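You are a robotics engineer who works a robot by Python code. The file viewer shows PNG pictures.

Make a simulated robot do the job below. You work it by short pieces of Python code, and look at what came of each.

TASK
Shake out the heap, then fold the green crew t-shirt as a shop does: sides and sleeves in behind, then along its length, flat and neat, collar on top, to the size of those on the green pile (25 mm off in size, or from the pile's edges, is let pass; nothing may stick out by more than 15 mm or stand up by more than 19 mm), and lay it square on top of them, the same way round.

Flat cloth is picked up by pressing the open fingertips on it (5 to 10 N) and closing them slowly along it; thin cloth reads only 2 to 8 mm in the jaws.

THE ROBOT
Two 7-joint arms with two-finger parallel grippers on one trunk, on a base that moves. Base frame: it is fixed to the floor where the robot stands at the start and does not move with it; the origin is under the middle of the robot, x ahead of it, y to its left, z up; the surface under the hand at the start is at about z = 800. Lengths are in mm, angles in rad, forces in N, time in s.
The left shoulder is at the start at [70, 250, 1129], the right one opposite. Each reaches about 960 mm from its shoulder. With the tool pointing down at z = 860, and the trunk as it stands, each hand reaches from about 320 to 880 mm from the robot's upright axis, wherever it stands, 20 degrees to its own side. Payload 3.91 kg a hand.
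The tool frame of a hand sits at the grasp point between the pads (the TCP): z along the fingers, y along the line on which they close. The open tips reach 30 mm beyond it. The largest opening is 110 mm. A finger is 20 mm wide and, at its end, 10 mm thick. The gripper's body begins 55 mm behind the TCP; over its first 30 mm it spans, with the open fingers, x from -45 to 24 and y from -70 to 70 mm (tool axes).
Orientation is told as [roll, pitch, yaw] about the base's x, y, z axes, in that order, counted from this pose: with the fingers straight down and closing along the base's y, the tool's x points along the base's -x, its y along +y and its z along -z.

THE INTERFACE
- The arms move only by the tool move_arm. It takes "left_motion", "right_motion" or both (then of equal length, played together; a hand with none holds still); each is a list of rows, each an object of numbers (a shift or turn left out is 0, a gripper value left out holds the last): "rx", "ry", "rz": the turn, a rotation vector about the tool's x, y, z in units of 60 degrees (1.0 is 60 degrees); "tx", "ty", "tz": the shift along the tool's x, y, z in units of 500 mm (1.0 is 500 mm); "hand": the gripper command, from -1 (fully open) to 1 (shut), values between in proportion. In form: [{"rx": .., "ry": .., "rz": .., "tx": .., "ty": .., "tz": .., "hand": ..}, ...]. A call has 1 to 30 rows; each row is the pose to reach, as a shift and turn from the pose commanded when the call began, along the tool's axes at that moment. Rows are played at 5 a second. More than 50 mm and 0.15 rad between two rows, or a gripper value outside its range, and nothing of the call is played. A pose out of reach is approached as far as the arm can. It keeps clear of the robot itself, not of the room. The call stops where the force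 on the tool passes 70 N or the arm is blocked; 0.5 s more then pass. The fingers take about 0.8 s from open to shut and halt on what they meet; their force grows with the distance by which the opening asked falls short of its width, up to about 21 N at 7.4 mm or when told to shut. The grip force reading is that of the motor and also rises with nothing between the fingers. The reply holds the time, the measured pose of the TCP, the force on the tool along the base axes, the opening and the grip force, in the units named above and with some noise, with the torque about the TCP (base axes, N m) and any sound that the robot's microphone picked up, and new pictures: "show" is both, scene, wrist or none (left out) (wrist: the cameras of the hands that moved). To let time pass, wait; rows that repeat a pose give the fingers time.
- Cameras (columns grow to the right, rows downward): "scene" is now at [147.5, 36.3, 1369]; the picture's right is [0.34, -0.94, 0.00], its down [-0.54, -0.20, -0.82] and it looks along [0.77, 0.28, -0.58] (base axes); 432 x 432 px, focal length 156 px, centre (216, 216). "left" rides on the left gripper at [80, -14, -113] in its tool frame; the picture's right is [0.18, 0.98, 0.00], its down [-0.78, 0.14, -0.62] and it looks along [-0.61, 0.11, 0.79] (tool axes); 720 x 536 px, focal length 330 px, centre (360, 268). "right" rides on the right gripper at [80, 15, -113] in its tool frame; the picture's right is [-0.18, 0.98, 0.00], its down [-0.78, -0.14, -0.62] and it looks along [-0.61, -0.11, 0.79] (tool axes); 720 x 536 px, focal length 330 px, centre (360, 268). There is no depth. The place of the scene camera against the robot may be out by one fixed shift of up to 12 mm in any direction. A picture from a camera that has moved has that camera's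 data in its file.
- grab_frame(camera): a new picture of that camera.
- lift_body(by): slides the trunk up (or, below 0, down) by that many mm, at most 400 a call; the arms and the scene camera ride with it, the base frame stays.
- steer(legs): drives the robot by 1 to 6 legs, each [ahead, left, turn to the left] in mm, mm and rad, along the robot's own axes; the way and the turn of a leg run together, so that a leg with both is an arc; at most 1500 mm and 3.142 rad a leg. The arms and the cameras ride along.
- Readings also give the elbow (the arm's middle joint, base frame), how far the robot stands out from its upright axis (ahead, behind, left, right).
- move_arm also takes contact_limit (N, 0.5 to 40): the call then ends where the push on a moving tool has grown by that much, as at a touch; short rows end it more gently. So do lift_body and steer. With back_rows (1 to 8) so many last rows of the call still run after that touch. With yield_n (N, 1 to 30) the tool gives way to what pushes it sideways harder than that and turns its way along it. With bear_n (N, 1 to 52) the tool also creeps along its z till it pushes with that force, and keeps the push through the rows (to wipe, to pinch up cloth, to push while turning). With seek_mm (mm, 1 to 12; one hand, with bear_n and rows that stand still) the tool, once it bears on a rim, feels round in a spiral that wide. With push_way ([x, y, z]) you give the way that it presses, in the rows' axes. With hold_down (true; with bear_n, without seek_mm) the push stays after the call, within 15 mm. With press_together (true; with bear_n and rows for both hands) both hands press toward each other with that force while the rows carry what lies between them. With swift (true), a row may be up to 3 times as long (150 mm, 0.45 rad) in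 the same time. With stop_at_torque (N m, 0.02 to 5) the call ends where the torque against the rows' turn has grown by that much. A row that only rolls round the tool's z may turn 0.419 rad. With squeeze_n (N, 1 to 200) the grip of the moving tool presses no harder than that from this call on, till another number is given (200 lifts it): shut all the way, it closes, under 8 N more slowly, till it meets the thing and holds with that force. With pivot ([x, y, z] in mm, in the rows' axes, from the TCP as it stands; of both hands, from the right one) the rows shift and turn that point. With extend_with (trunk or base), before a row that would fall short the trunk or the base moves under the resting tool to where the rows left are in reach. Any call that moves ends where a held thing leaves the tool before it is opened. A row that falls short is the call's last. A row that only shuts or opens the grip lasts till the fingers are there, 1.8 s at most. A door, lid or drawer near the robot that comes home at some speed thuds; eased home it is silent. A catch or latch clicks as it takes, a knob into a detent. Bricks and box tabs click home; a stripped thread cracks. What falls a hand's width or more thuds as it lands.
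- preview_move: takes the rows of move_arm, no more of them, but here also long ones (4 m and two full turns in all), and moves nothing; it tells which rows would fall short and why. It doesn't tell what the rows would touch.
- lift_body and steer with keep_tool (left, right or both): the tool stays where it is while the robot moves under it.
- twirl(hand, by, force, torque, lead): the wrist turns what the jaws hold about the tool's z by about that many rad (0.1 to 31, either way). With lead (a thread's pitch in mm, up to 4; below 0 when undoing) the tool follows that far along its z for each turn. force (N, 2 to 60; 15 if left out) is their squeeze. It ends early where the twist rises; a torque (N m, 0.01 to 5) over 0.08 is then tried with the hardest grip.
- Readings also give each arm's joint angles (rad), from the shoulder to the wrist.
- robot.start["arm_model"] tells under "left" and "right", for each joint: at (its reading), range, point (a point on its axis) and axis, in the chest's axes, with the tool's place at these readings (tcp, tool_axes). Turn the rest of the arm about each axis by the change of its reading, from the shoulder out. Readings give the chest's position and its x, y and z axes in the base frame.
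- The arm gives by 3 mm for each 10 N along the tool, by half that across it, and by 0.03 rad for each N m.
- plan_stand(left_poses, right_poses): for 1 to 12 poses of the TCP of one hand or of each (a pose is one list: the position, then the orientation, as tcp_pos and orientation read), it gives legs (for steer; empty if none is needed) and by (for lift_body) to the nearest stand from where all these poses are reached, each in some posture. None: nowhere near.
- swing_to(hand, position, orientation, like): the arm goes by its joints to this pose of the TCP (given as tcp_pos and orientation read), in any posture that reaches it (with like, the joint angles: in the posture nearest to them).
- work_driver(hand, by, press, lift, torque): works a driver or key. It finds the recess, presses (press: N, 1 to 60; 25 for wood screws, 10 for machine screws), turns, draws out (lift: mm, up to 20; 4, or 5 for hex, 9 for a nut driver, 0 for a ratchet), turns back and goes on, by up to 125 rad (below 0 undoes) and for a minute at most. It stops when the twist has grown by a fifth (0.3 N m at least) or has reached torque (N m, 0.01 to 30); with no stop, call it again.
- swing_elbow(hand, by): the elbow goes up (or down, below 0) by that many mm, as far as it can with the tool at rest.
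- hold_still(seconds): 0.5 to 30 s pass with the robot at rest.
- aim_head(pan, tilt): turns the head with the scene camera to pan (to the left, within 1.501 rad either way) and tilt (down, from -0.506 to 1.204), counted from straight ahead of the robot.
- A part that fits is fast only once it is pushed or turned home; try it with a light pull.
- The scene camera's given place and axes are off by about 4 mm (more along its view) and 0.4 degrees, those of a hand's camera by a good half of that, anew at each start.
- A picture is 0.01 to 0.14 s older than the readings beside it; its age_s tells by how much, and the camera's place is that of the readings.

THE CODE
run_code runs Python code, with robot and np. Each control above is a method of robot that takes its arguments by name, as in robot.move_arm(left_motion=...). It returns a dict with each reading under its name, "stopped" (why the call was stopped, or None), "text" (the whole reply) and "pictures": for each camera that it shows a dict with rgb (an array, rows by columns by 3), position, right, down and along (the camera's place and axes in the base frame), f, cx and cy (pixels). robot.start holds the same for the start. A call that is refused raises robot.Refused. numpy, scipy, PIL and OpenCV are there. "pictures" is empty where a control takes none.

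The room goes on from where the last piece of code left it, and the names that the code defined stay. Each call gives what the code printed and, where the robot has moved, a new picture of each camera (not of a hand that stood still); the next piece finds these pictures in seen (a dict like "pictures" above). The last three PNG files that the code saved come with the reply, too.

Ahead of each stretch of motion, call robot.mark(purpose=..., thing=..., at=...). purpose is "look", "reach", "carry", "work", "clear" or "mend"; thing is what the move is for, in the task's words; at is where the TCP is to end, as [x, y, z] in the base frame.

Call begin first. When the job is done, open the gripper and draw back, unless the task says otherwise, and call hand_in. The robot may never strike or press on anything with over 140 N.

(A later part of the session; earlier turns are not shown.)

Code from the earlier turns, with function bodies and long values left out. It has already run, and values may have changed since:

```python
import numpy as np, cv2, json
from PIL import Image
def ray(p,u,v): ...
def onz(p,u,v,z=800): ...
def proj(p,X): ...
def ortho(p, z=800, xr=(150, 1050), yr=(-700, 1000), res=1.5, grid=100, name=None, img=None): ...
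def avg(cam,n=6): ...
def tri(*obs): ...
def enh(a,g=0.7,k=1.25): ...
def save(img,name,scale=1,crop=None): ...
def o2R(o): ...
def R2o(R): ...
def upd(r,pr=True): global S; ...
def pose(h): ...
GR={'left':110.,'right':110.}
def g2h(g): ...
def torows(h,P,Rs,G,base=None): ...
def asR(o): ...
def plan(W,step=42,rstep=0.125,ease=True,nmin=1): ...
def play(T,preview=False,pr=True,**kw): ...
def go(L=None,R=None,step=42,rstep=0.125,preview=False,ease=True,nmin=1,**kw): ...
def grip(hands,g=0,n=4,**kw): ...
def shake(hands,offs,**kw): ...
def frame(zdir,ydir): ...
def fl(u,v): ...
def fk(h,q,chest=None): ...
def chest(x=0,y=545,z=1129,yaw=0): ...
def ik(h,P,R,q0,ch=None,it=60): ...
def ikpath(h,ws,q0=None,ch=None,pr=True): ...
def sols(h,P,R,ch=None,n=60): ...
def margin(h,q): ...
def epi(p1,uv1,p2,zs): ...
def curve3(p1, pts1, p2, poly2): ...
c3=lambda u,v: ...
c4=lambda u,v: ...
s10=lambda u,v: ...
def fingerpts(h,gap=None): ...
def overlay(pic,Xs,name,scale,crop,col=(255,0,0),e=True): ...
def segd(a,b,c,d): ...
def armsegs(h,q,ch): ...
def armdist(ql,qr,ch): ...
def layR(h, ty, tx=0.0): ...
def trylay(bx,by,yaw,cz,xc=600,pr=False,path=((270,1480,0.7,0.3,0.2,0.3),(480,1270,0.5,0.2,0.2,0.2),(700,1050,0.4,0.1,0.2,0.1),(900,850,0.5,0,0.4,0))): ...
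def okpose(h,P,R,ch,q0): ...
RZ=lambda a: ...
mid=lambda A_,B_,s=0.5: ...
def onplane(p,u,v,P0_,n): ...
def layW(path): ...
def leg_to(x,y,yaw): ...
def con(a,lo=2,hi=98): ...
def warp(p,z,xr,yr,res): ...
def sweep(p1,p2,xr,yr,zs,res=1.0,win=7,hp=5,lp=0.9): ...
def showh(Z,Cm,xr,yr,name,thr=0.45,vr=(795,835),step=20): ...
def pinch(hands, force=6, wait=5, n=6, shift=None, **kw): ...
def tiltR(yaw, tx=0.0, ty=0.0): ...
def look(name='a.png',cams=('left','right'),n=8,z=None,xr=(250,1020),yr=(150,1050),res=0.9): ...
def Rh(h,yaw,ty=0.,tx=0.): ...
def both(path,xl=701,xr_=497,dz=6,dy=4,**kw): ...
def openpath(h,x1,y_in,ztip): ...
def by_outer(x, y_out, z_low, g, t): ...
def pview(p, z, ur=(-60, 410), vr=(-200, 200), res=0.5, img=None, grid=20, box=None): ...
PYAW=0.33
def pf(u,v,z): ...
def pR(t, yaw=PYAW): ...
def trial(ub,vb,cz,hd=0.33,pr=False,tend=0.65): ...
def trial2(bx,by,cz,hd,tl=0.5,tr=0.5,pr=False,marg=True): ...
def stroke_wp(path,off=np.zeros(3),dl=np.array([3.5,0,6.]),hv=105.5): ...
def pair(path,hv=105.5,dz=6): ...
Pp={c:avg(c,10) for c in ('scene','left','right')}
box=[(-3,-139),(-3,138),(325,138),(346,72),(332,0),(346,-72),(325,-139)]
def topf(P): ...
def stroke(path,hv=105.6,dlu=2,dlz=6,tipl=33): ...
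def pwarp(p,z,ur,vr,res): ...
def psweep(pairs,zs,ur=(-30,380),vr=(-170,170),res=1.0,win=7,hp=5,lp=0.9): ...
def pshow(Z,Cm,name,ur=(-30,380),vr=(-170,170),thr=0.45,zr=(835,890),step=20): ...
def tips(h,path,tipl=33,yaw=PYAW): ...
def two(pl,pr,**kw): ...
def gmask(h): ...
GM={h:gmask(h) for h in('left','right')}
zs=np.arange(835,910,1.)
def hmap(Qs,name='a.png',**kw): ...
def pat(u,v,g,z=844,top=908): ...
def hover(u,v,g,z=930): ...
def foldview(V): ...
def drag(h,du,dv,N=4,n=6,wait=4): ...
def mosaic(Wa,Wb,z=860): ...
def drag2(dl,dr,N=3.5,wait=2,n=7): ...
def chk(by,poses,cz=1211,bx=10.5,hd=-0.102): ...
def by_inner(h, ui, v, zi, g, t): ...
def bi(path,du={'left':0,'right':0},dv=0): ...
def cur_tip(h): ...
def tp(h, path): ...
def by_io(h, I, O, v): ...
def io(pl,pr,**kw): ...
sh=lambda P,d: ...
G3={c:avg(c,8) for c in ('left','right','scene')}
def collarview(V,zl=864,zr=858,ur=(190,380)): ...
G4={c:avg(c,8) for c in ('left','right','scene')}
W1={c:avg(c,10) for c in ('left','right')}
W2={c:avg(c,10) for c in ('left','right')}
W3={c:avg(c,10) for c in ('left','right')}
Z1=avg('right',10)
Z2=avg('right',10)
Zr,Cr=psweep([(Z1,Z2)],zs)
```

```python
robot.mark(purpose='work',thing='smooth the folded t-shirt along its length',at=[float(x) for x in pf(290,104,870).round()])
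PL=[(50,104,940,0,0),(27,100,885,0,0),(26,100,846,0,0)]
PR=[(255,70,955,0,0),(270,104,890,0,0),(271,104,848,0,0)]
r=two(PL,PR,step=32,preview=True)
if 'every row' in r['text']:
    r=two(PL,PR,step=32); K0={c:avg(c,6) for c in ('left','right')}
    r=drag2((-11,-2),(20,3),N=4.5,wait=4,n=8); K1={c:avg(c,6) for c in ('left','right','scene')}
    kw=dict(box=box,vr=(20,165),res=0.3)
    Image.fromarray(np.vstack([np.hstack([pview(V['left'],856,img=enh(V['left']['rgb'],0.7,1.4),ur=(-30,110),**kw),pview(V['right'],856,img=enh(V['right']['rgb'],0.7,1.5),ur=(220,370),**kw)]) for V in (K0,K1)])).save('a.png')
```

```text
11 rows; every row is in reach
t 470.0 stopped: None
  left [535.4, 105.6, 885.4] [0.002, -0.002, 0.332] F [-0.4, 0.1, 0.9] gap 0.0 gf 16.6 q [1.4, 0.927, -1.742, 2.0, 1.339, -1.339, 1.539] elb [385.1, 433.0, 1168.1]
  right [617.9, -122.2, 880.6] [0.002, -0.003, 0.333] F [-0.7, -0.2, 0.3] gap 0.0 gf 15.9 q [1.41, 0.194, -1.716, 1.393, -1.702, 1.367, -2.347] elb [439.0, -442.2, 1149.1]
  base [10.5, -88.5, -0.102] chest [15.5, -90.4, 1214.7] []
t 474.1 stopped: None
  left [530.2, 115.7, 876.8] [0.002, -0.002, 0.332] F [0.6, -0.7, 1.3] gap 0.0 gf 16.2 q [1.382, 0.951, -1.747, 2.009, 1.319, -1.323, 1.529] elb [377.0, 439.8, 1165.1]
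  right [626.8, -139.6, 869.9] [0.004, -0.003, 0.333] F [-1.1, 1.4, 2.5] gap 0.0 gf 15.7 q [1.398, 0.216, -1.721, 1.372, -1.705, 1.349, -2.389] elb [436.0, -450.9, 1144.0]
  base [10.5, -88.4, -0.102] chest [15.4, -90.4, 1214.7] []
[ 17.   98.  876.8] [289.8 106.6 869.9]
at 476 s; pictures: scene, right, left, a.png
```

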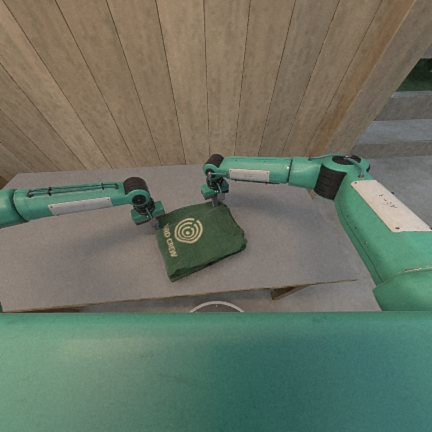

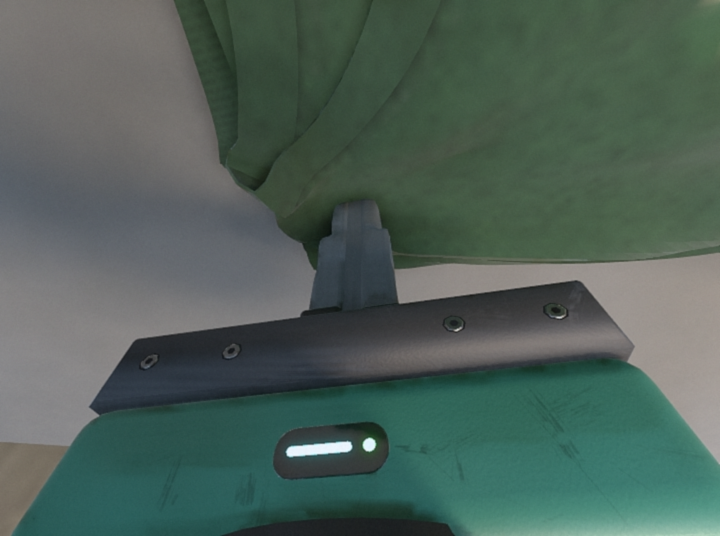

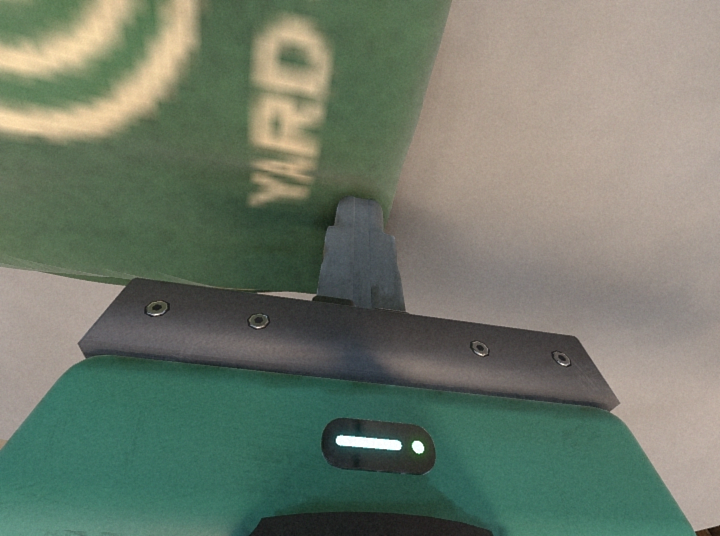

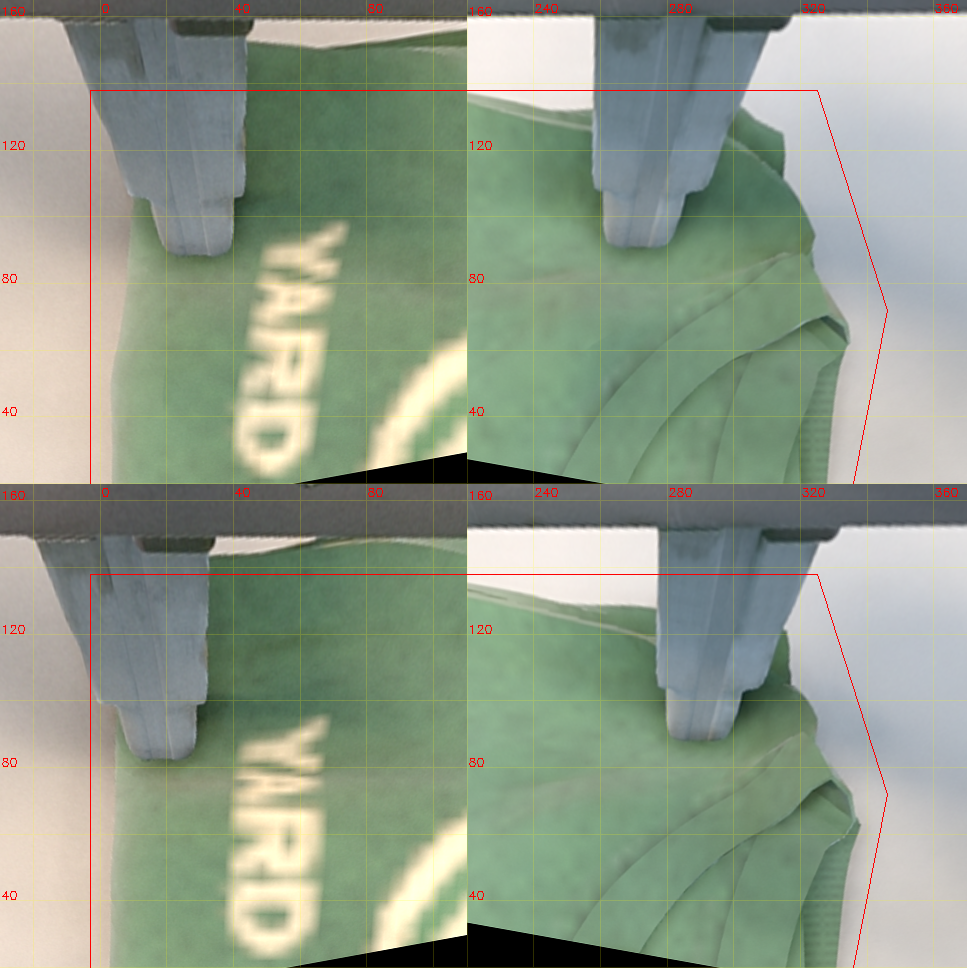

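```python
robot.mark(purpose='work',thing='smooth the folded t-shirt along its length',at=[float(x) for x in pf(288,-104,868).round()])
PL=[(15,98,878,0,0),(20,10,905,0,0),(28,-78,885,0,0),(29,-82,846,0,0)]
PR=[(290,106,878,0,0),(278,0,908,0,0),(266,-103,888,0,0),(265,-107,846,0,0)]
r=two(PL,PR,step=32,preview=True)
if 'every row' in r['text']:
    r=two(PL,PR,step=32); K2={c:avg(c,6) for c in ('left','right')}
    r=drag2((-14,0),(22,4),N=4.5,wait=4,n=8); K3={c:avg(c,6) for c in ('left','right','scene')}
    kw=dict(box=box,vr=(-170,-35),res=0.3)
    Image.fromarray(np.vstack([np.hstack([pview(V['left'],854,img=enh(V['left']['rgb'],0.7,1.4),ur=(-30,110),**kw),pview(V['right'],854,img=enh(V['right']['rgb'],0.6,1.5),ur=(220,370),**kw)]) for V in (K2,K3)])).save('a.png')
    Image.fromarray(pview(K3['scene'],862,box=box)).save('s.png')
```

```text
11 rows; every row is in reach
t 478.7 stopped: None
  left [364.3, 44.1, 885.5] [-0.002, 0.002, 0.325] F [0.2, 0.2, 0.5] gap 0.0 gf 16.0 q [1.314, 0.838, -1.81, 2.421, 1.129, -1.424, 2.059] elb [403.0, 406.9, 1139.1]
  right [416.5, -185.2, 879.1] [-0.001, 0.007, 0.325] F [-0.4, -0.2, 0.1] gap 0.0 gf 15.6 q [1.384, 0.48, -1.796, 2.1, -1.874, 1.393, -1.895] elb [395.1, -547.9, 1143.0]
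  base [10.5, -88.4, -0.102] chest [14.6, -90.8, 1214.5] []
t 481.6 stopped: None
  left [359.6, 57.5, 876.5] [-0.002, 0.002, 0.326] F [-0.3, -0.9, 1.3] gap 0.0 gf 16.7 q [1.293, 0.88, -1.827, 2.431, 1.091, -1.408, 2.039] elb [390.0, 420.2, 1135.9]
  right [427.8, -205.3, 869.1] [0.0, 0.007, 0.325] F [-1.2, 1.5, 1.9] gap 0.0 gf 16.0 q [1.377, 0.527, -1.808, 2.08, -1.885, 1.368, -1.958] elb [384.1, -563.9, 1142.1]
  base [10.5, -88.4, -0.102] chest [14.4, -90.9, 1214.4] []
[ 16.7 -82.3 876.5] [ 287.5 -102.9  869.1]
at 483 s; pictures: scene, right, left, a.png, s.png
```

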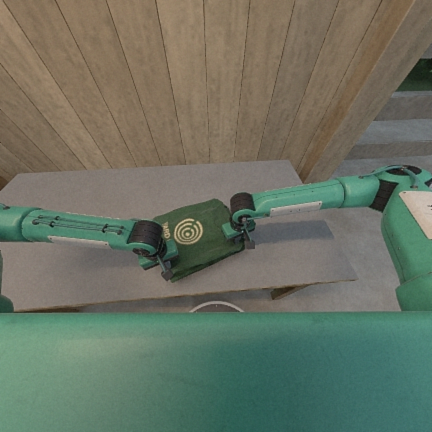

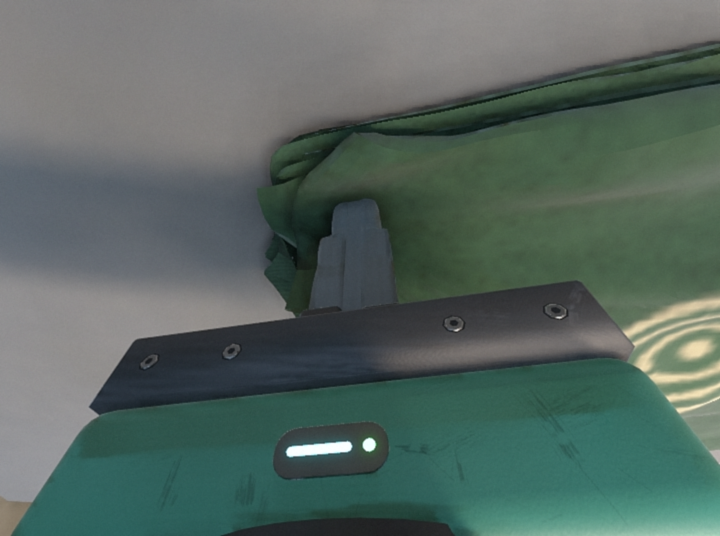

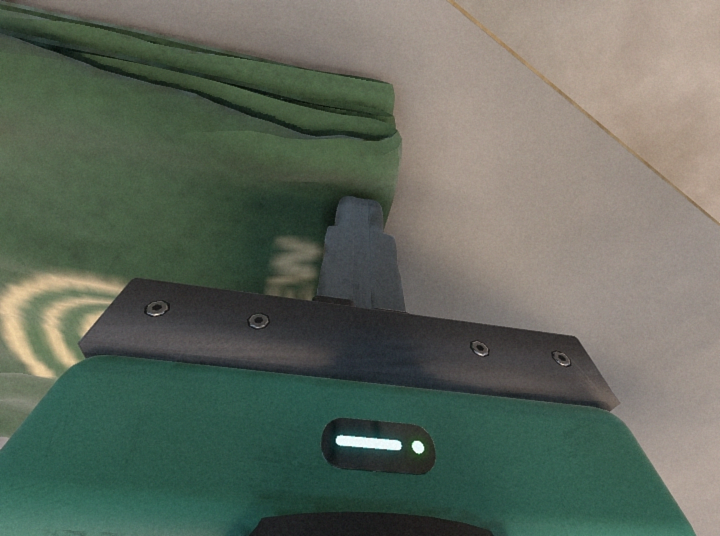

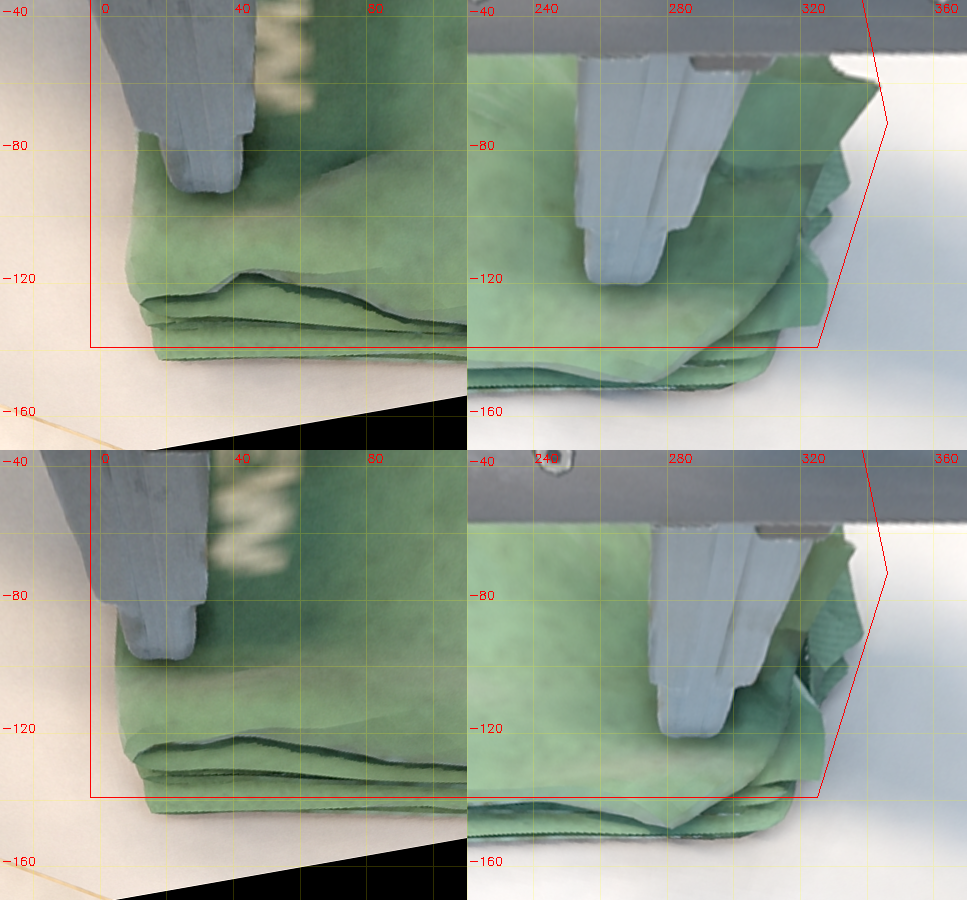

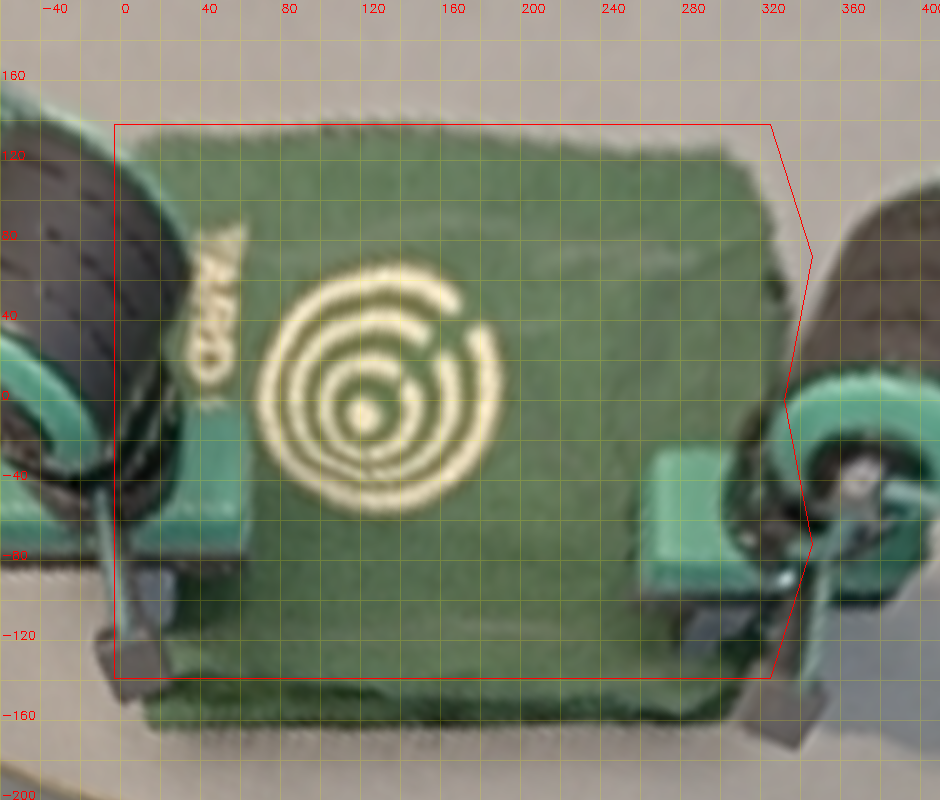

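```python
robot.mark(purpose='clear',thing='folded green crew t-shirt',at=[float(x) for x in pf(285,-90,1018).round()])
r=two([(15,-82,885,0,0),(30,0,960,0,0),(60,108,985,0,0)],[(288,-103,885,0,0),(287,-96,950,0,0),(285,-90,985,0,0)],step=32); M1={c:avg(c,10) for c in ('left','right')}
robot.mark(purpose='look',thing='outline and flatness of the folded t-shirt',at=[float(x) for x in pf(110,-90,1018).round()])
r=two([(150,112,985,0,0)],[(200,-90,985,0,0)],step=32); M2={c:avg(c,10) for c in ('left','right')}
r=two([(245,112,985,0,0)],[(110,-90,985,0,0)],step=32,preview=True)
if 'every row' in r['text']:
    r=two([(245,112,985,0,0)],[(110,-90,985,0,0)],step=32); M3={c:avg(c,10) for c in ('left','right')}
    for Q in (M1,M2,M3):
        for h in GM: Q[h]['mask']=GM[h]
    Z,C=hmap([M1,M2,M3]); Image.fromarray(mosaic({'left':M1['left'],'right':M3['right']},{'left':M3['left'],'right':M1['right']},858)).save('b.png')
    print([topf(Q[c]['position']) for Q in (M1,M2,M3) for c in Q])
```

```text
t 486.6 stopped: None
  left [554.0, 76.6, 1023.9] [-0.002, 0.003, 0.334] F [0.0, -0.1, 0.0] gap 0.0 gf 16.4 q [1.583, 0.874, -1.581, 1.997, 1.576, -1.564, 1.552] elb [402.9, 417.1, 1217.9]
  right [438.6, -198.0, 1017.1] [-0.002, 0.0, 0.332] F [-0.1, 0.0, -0.4] gap 0.0 gf 15.9 q [1.592, 0.531, -1.607, 2.138, -1.576, 1.541, -1.963] elb [391.2, -565.9, 1220.9]
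  base [10.5, -88.5, -0.102] chest [15.5, -90.9, 1214.3] []
t 488.1 stopped: None
  left [587.0, -7.4, 1023.3] [0.003, -0.007, 0.327] F [-0.5, 0.1, -0.1] gap 0.0 gf 16.2 q [1.581, 0.641, -1.585, 1.827, 1.567, -1.564, 1.609] elb [457.0, 341.0, 1218.7]
  right [410.9, -118.3, 1018.3] [-0.003, 0.0, 0.332] F [-0.1, -0.5, 0.0] gap 0.0 gf 16.0 q [1.599, 0.311, -1.614, 2.101, -1.571, 1.531, -1.78] elb [431.1, -487.0, 1225.9]
  base [10.5, -88.4, -0.102] chest [15.6, -91.1, 1215.8] []
5 rows; every row is in reach
t 489.5 stopped: None
  left [618.2, -97.9, 1024.4] [0.0, 0.005, 0.333] F [-0.2, 0.5, 0.1] gap 0.0 gf 16.6 q [1.585, 0.403, -1.585, 1.593, 1.585, -1.56, 1.621] elb [491.9, 252.1, 1221.2]
  right [383.3, -33.5, 1018.1] [0.005, -0.002, 0.324] F [-0.4, -0.3, 0.0] gap 0.0 gf 15.6 q [1.592, 0.079, -1.604, 2.005, -1.571, 1.529, -1.637] elb [453.1, -397.0, 1224.0]
  base [10.5, -88.5, -0.102] chest [15.8, -91.1, 1215.4] []
[array([  75.9,   28.1, 1137.3]), array([ 269.7, -171. , 1130.9]), array([ 166.1,   30.9, 1136.1]), array([ 185.3, -171.4, 1132. ]), array([ 261.9,   32.6, 1138.3]), array([  96.5, -170.1, 1131.7])]
at 489 s; pictures: scene, right, left, a.png, b.png
```

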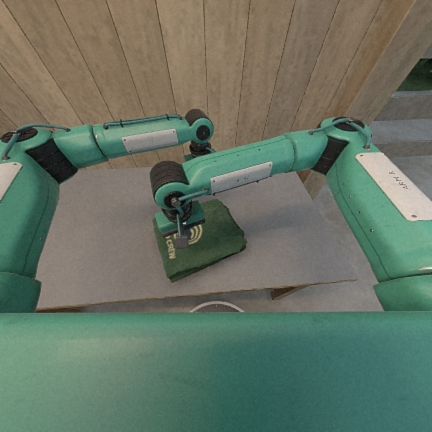

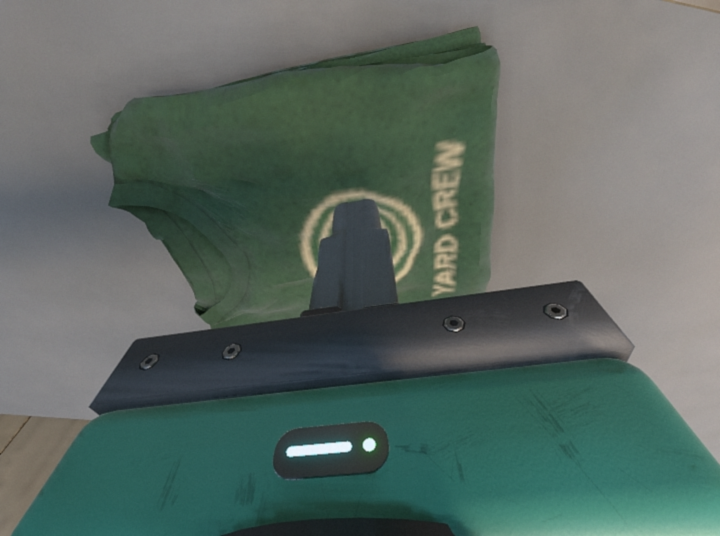

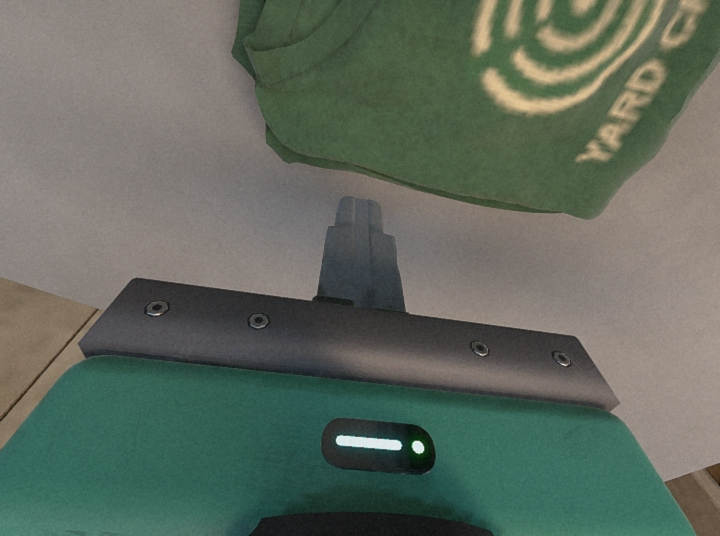

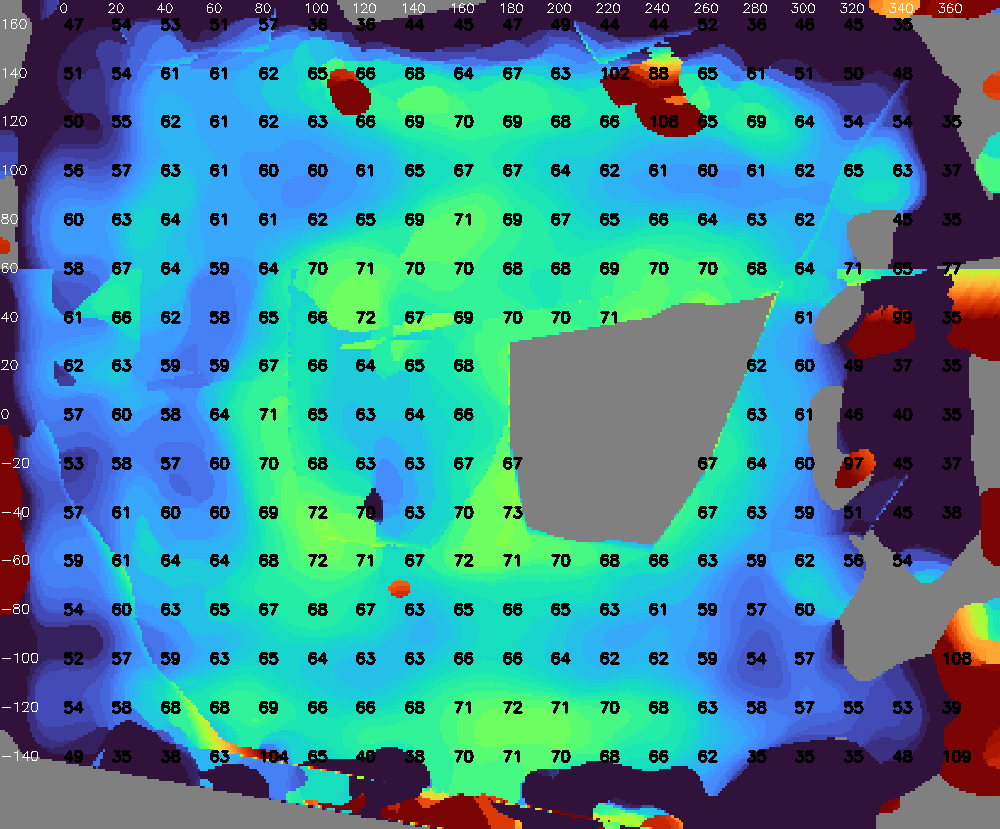

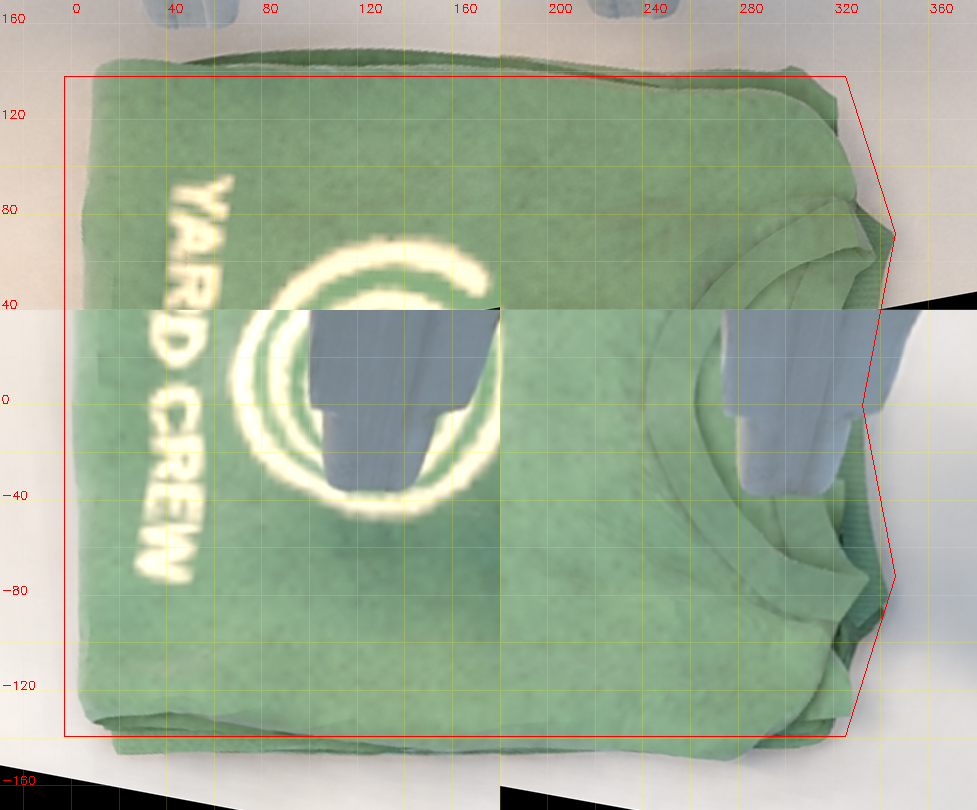

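```python
RL=RZ(PYAW)@tiltR(0,-0.35,0)
L=[(pf(200,190,1020),RZ(PYAW)@tiltR(0,-0.2,0),30),(pf(150,240,1010),RL,60)]
R=[(pf(150,-105,1050),pR(0),30),(pf(200,-110,1080),pR(0),60)]
r=go(L=L,R=R,step=32,preview=True)
if 'every row' in r['text']:
    robot.mark(purpose='look',thing='far edge of the folded t-shirt',at=[float(x) for x in L[-1][0].round()])
    r=go(L=L,R=R,step=32); M4={c:avg(c,10) for c in ('left','right','scene')}
    kw=dict(box=box,ur=(-30,380),vr=(80,190),res=0.41,grid=10)
    Image.fromarray(np.vstack([pview(p,850,img=enh(p['rgb'],0.7,1.4),**kw) for p in (M4['left'],M2['left'],Pp['left'])])).save('a.png')
    print([topf(M4[c]['position']) for c in M4])
```

```text
7 rows; every row is in reach
t 491.3 stopped: None
  left [707.8, 36.4, 1010.3] [-0.002, 0.346, 0.326] F [0.0, 0.0, -0.2] gap 60.3 gf 0.1 q [1.518, 0.511, -1.529, 1.161, 1.826, -1.724, 1.096] elb [477.9, 294.1, 1195.1]
  right [392.3, -125.3, 1080.3] [0.0, -0.005, 0.331] F [-0.1, -0.3, 0.2] gap 60.3 gf 0.1 q [1.676, 0.328, -1.492, 2.152, -1.435, 1.611, -1.74] elb [426.1, -494.1, 1255.1]
  base [10.5, -88.4, -0.102] chest [16.0, -91.1, 1212.9] []
[array([ 163.4,  203.2, 1144. ]), array([ 186.2, -191.8, 1193.8]), array([ 100.3, -335.9, 1423. ])]
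at 491 s; pictures: scene, right, left, a.png
```

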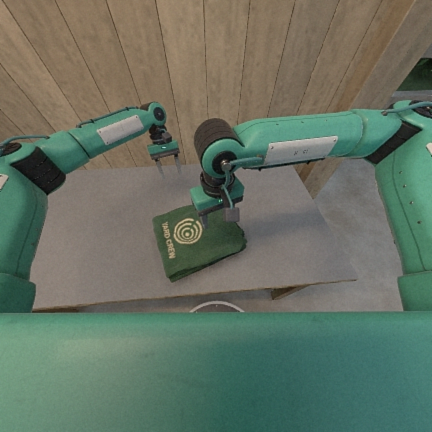

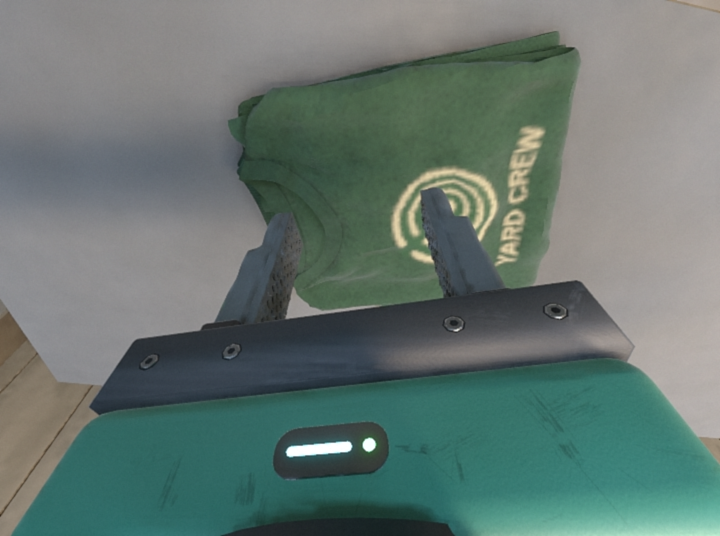

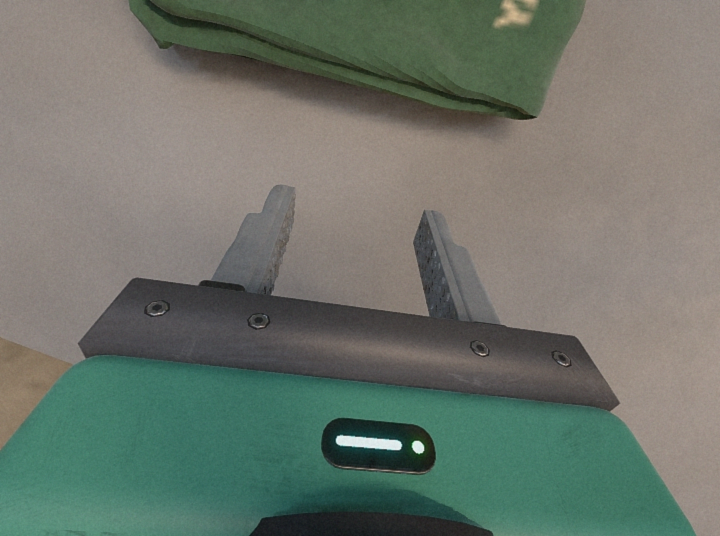

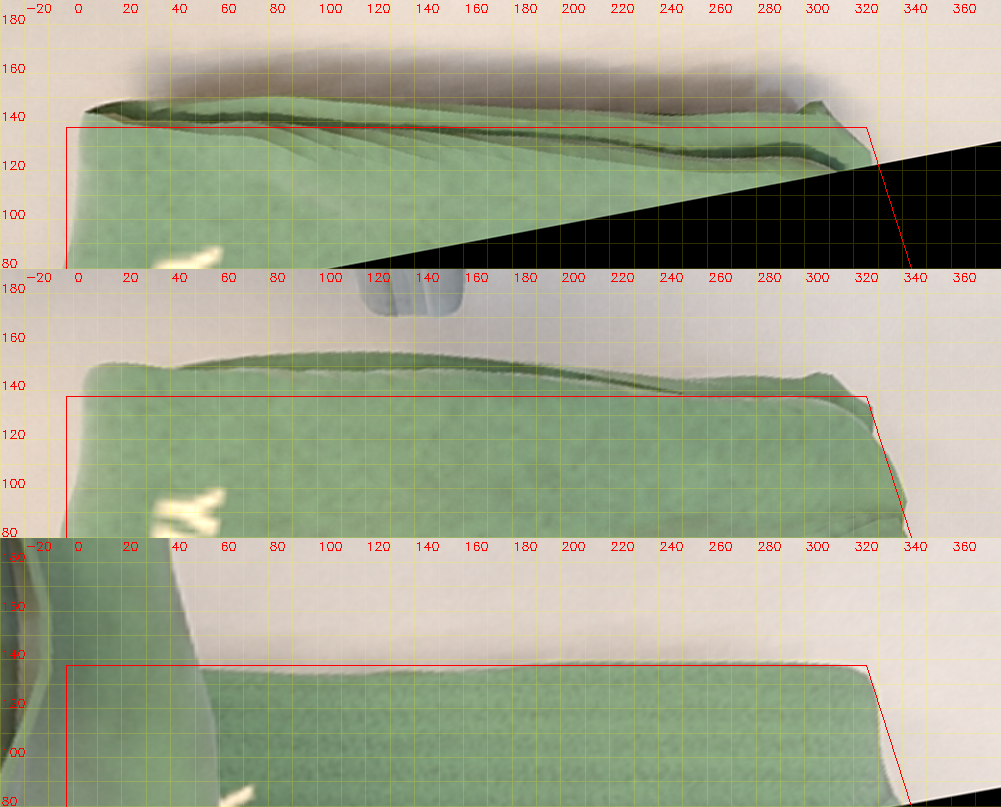

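```python
robot.mark(purpose='work',thing='square the sides of the folded t-shirt',at=[float(x) for x in pf(271,-112,870).round()])
PL=[(105,150,930,0,0),(96,126,885,0,0),(96,125,846,0,0)]
PR=[(255,-120,940,0,0),(266,-122,888,0,0),(266,-122,846,0,0)]
r=two(PL,PR,step=32,preview=True)
if 'every row' in r['text']:
    r=two(PL,PR,step=32); N0={c:avg(c,6) for c in ('left','right')}
    r=drag2((0,-11),(4,10),N=4.5,wait=4,n=6); N1={c:avg(c,6) for c in ('left','right','scene')}
    Image.fromarray(np.vstack([np.hstack([pview(V['left'],860,img=enh(V['left']['rgb'],0.7,1.4),ur=(-10,200),vr=(50,175),res=0.38,box=box),pview(V['right'],856,img=enh(V['right']['rgb'],0.6,1.5),ur=(190,360),vr=(-175,-50),res=0.38,box=box)]) for V in (N0,N1)])).save('a.png')
    Image.fromarray(pview(N1['scene'],862,box=box)).save('s.png')
```

```text
9 rows; every row is in reach
t 493.7 stopped: None
  left [581.7, 46.6, 884.8] [0.002, 0.005, 0.328] F [0.5, 0.0, 0.5] gap 0.0 gf 16.4 q [1.382, 0.745, -1.688, 1.819, 1.375, -1.372, 1.529] elb [430.1, 377.1, 1154.9]
  right [402.5, -191.0, 879.1] [0.0, 0.002, 0.332] F [-0.1, 0.0, 0.2] gap 0.0 gf 16.5 q [1.375, 0.499, -1.801, 2.147, -1.897, 1.4, -1.874] elb [390.0, -555.1, 1141.1]
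  base [10.5, -88.5, -0.102] chest [15.3, -91.1, 1214.3] []
t 496.1 stopped: None
  left [572.2, 43.7, 877.3] [0.002, 0.004, 0.328] F [1.0, 0.6, 2.0] gap 0.0 gf 16.0 q [1.367, 0.744, -1.691, 1.841, 1.353, -1.365, 1.555] elb [428.9, 377.0, 1150.0]
  right [412.7, -191.3, 869.3] [0.0, 0.004, 0.332] F [-1.4, 0.2, 1.5] gap 0.0 gf 16.0 q [1.365, 0.497, -1.808, 2.11, -1.904, 1.384, -1.904] elb [389.9, -554.0, 1135.9]
  base [10.5, -88.4, -0.102] chest [15.1, -91.0, 1214.4] []
[ 98.7 114.4 877.3] [ 269.3 -112.7  869.3]
at 498 s; pictures: scene, right, left, a.png, s.png
```

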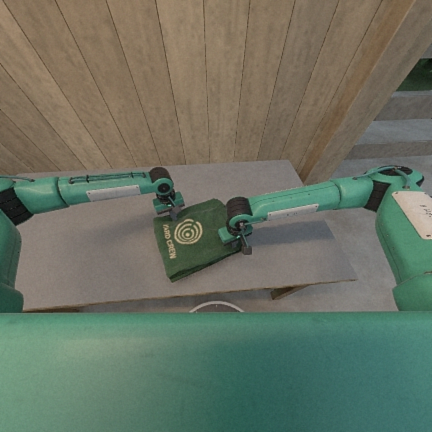

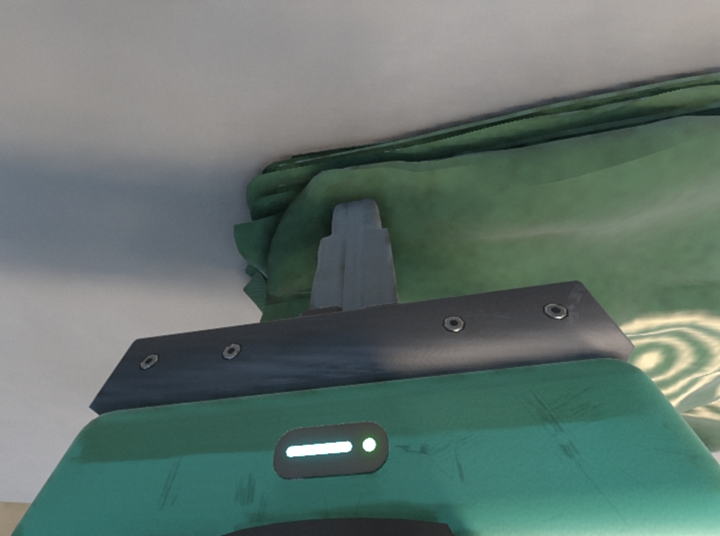

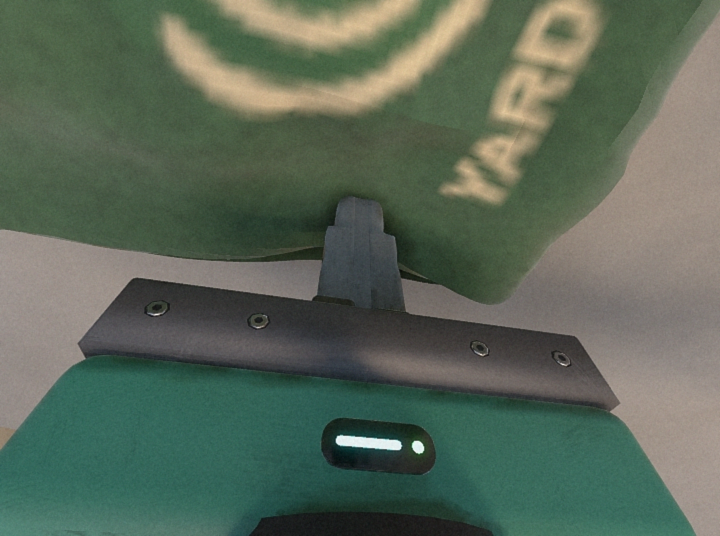

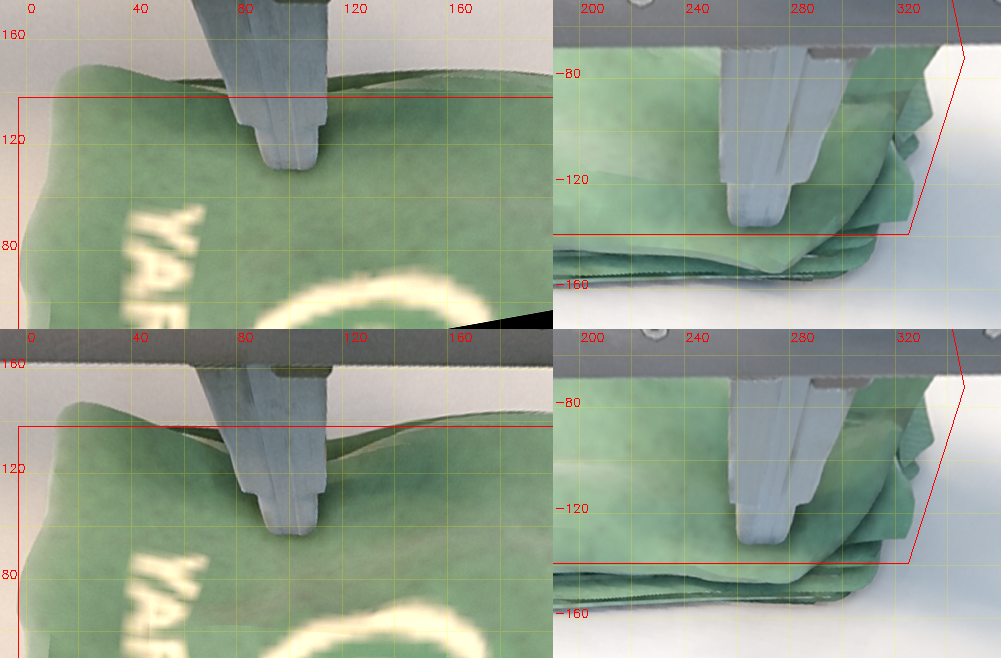

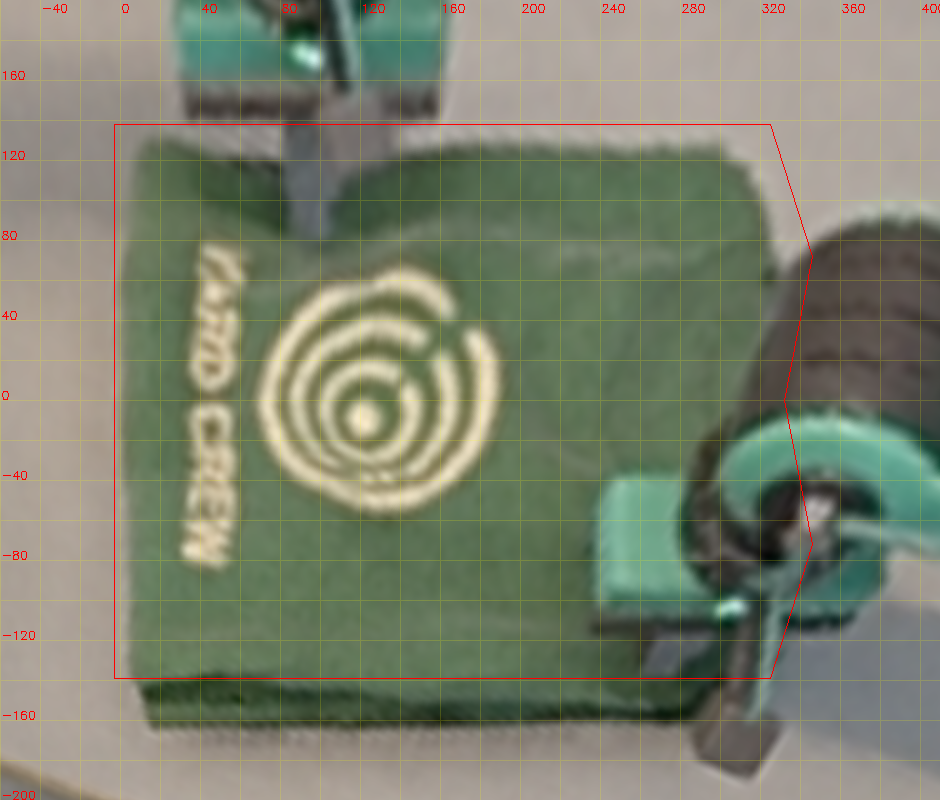

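```python
robot.mark(purpose='work',thing='tuck in the hem corner of the folded t-shirt',at=[float(x) for x in pf(305,-122,871).round()])
vb=-122
L=tips('left',[(97,114,880,0,0),(95,116,930,0,0),(92,116,975,0,0),(90,116,985,0,0)])
R=tips('right',[(269,-113,875,0,0)])+[by_io('right',(297,882),(335,881),vb),by_io('right',(299,866),(343,864),vb),by_io('right',(299,843),(343,840),vb)]
r=go(L=L,R=R,step=20); T0=avg('right',6)
r=go(R=[by_io('right',(299,841),(331,840),vb),by_io('right',(299,841),(321,843),vb),by_io('right',(299,841),(312,843),vb)],step=3,rstep=0.07,nmin=6); T1=avg('right',6)
Image.fromarray(np.hstack([np.clip(enh(p['rgb'],0.6,1.5),0,255).astype(np.uint8)[100:320,260:460] for p in (T0,T1)])).resize((1100,605),Image.BICUBIC).save('a.png')
```

```text
t 501.7 stopped: stopped in row 11 (right hand): the force on the tool passed its limit at 72 N (the readings are from after the stop); the commanded pose is now the measured one
  left [569.9, 50.7, 1022.6] [-0.002, -0.002, 0.328] F [0.1, -0.1, -0.3] gap 0.0 gf 16.7 q [1.557, 0.796, -1.557, 1.93, 1.559, -1.576, 1.559] elb [422.9, 393.2, 1212.0]
  right [421.5, -235.6, 850.6] [0.14, -0.033, 0.339] F [-2.4, 0.7, 11.1] gap 45.0 gf 1.6 q [1.307, 0.686, -1.794, 2.115, -1.915, 1.215, -2.096] elb [340.8, -614.2, 1126.9]
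  base [10.5, -88.4, -0.102] chest [14.1, -91.1, 1215.2] []
clock: 501.7
left_tcp_pos: [569.9, 50.7, 1022.6]
left_orientation: [-0.002, -0.002, 0.328]
left_ft_force: [0.1, -0.1, -0.3]
left_torque: [0.01, 0.02, 0.01]
left_finger_gap: 0.0
left_grasp_force: 16.7
left_joint angles: [1.557, 0.796, -1.557, 1.93, 1.559, -1.576, 1.559]
left_elbow: [422.9, 393.2, 1212.0]
right_tcp_pos: [421.5, -235.6, 850.6]
right_orientation: [0.14, -0.033, 0.339]
right_ft_force: [-2.4, 0.7, 11.1]
right_torque: [0.39, -0.06, 0.03]
right_finger_gap: 45.0
right_grasp_force: 1.6
right_joint angles: [1.307, 0.686, -1.794, 2.115, -1.915, 1.215, -2.096]
right_elbow: [340.8, -614.2, 
t 506.0 stopped: stopped in row 15 (right hand): the force on the tool passed its limit at 74 N (the readings are from after the stop); the commanded pose is now the measured one
  left [569.6, 50.7, 1022.4] [-0.002, -0.002, 0.328] F [0.1, 0.1, -0.1] gap 0.0 gf 16.2 q [1.557, 0.796, -1.557, 1.93, 1.559, -1.576, 1.559] elb [424.0, 392.8, 1212.1]
  right [419.8, -230.9, 851.3] [0.132, -0.047, 0.342] F [-2.4, 0.7, 12.8] gap 28.3 gf 3.9 q [1.302, 0.675, -1.789, 2.124, -1.939, 1.222, -2.077] elb [343.0, -610.9, 1125.0]
  base [10.5, -88.4, -0.102] chest [13.9, -90.9, 1215.2] []
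clock: 506.0
left_tcp_pos: [569.6, 50.7, 1022.4]
left_orientation: [-0.002, -0.002, 0.328]
left_ft_force: [0.1, 0.1, -0.1]
left_torque: [-0.01, 0.01, 0.01]
left_finger_gap: 0.0
left_grasp_force: 16.2
left_joint angles: [1.557, 0.796, -1.557, 1.93, 1.559, -1.576, 1.559]
left_elbow: [424.0, 392.8, 1212.1]
right_tcp_pos: [419.8, -230.9, 851.3]
right_orientation: [0.132, -0.047, 0.342]
right_ft_force: [-2.4, 0.7, 12.8]
right_torque: [0.4, -0.01, 0.03]
right_finger_gap: 28.3
right_grasp_force: 3.9
right_joint angles: [1.302, 0.675, -1.789, 2.124, -1.939, 1.222, -2.077]
right_elbow: [343.0, -610.9,
at 506 s; hardest force stop 74 N; pictures: scene, right, left, a.png
```

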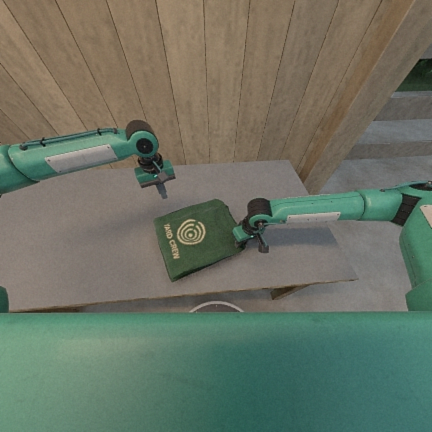

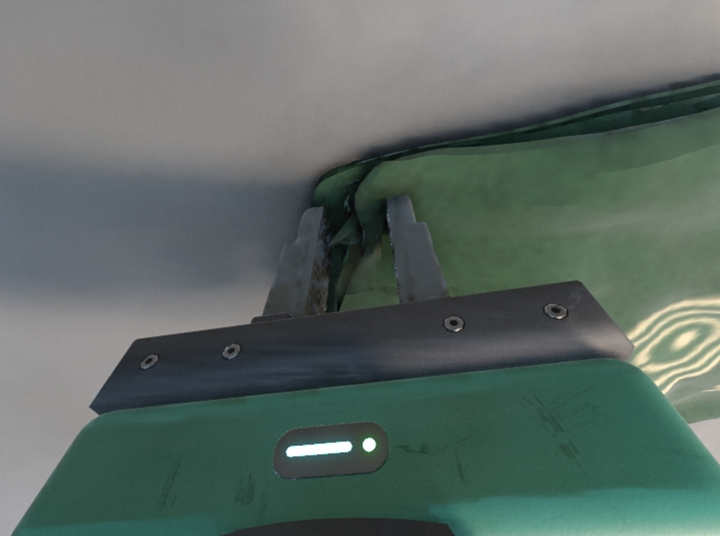

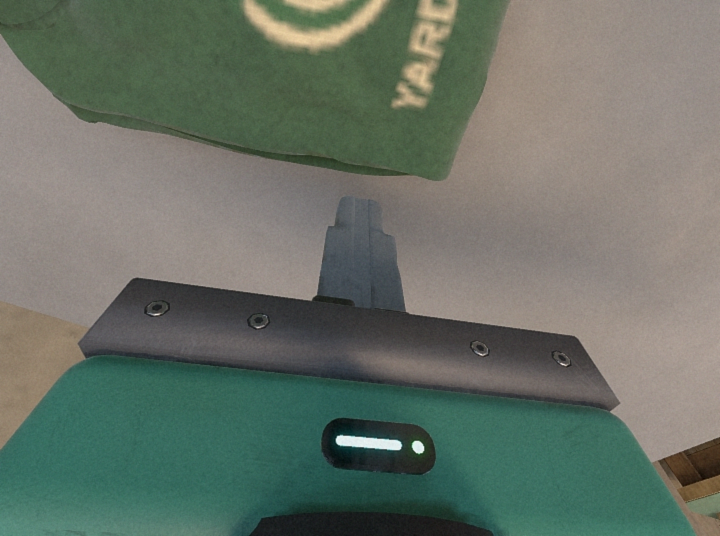

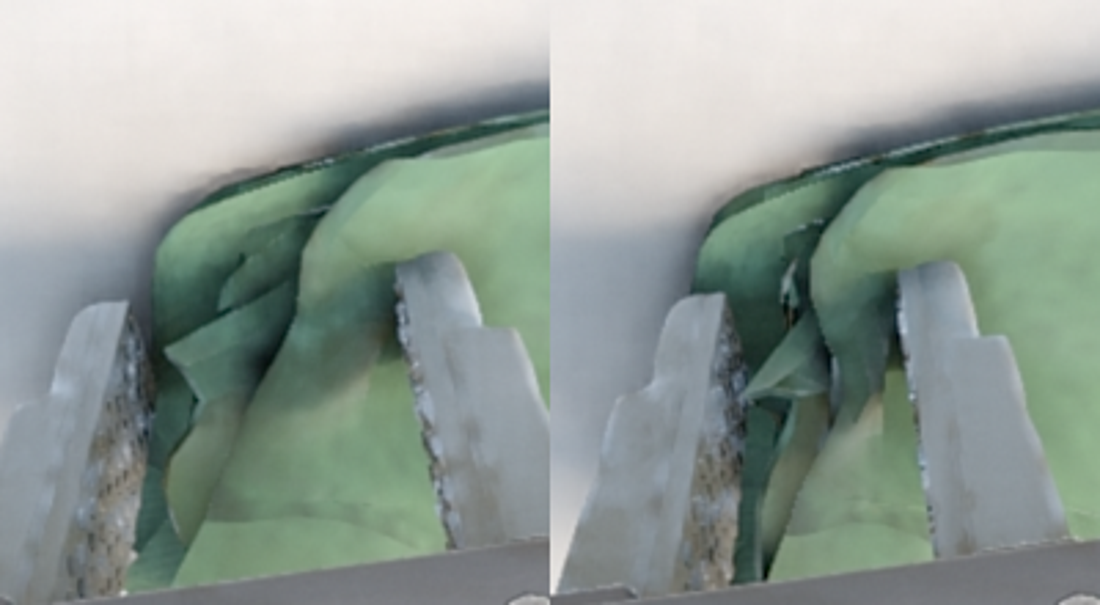

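```python
GR['right']=29
p,Rr=pose('right'); q=topf(p); print(q)
robot.mark(purpose='mend',thing='hem corner of the folded t-shirt',at=[float(x) for x in pf(300,-105,975).round()])
r=go(R=[(p+np.array([0,0,35]),Rr,29),(pf(q[0],q[1],925),pR(0.03),29),(pf(300,-108,975),pR(0),29)],step=20)
T2={c:avg(c,10) for c in ('right','scene')}
Image.fromarray(pview(T2['right'],855,box=box,img=enh(T2['right']['rgb'],0.6,1.5),ur=(200,380),vr=(-175,-20),res=0.19,grid=10)).save('a.png')
Image.fromarray(pview(T2['scene'],860,box=box)).save('s.png'); print(topf(T2['right']['position']))
```

```text
[ 309.1 -118.8  851.3]
t 508.2 stopped: None
  left [569.9, 50.5, 1021.8] [-0.002, -0.002, 0.328] F [0.1, -0.1, 0.0] gap 0.0 gf 16.2 q [1.557, 0.798, -1.557, 1.934, 1.559, -1.576, 1.562] elb [423.0, 393.2, 1212.0]
  right [427.9, -217.3, 972.0] [-0.009, 0.011, 0.325] F [-0.8, -0.2, 0.2] gap 27.8 gf 0.1 q [1.531, 0.578, -1.681, 2.173, -1.672, 1.492, -1.962] elb [380.1, -580.9, 1199.2]
  base [10.5, -88.4, -0.102] chest [15.2, -91.0, 1215.2] []
[ 283.1 -186.  1086.5]
at 508 s; pictures: scene, right, a.png, s.png
```

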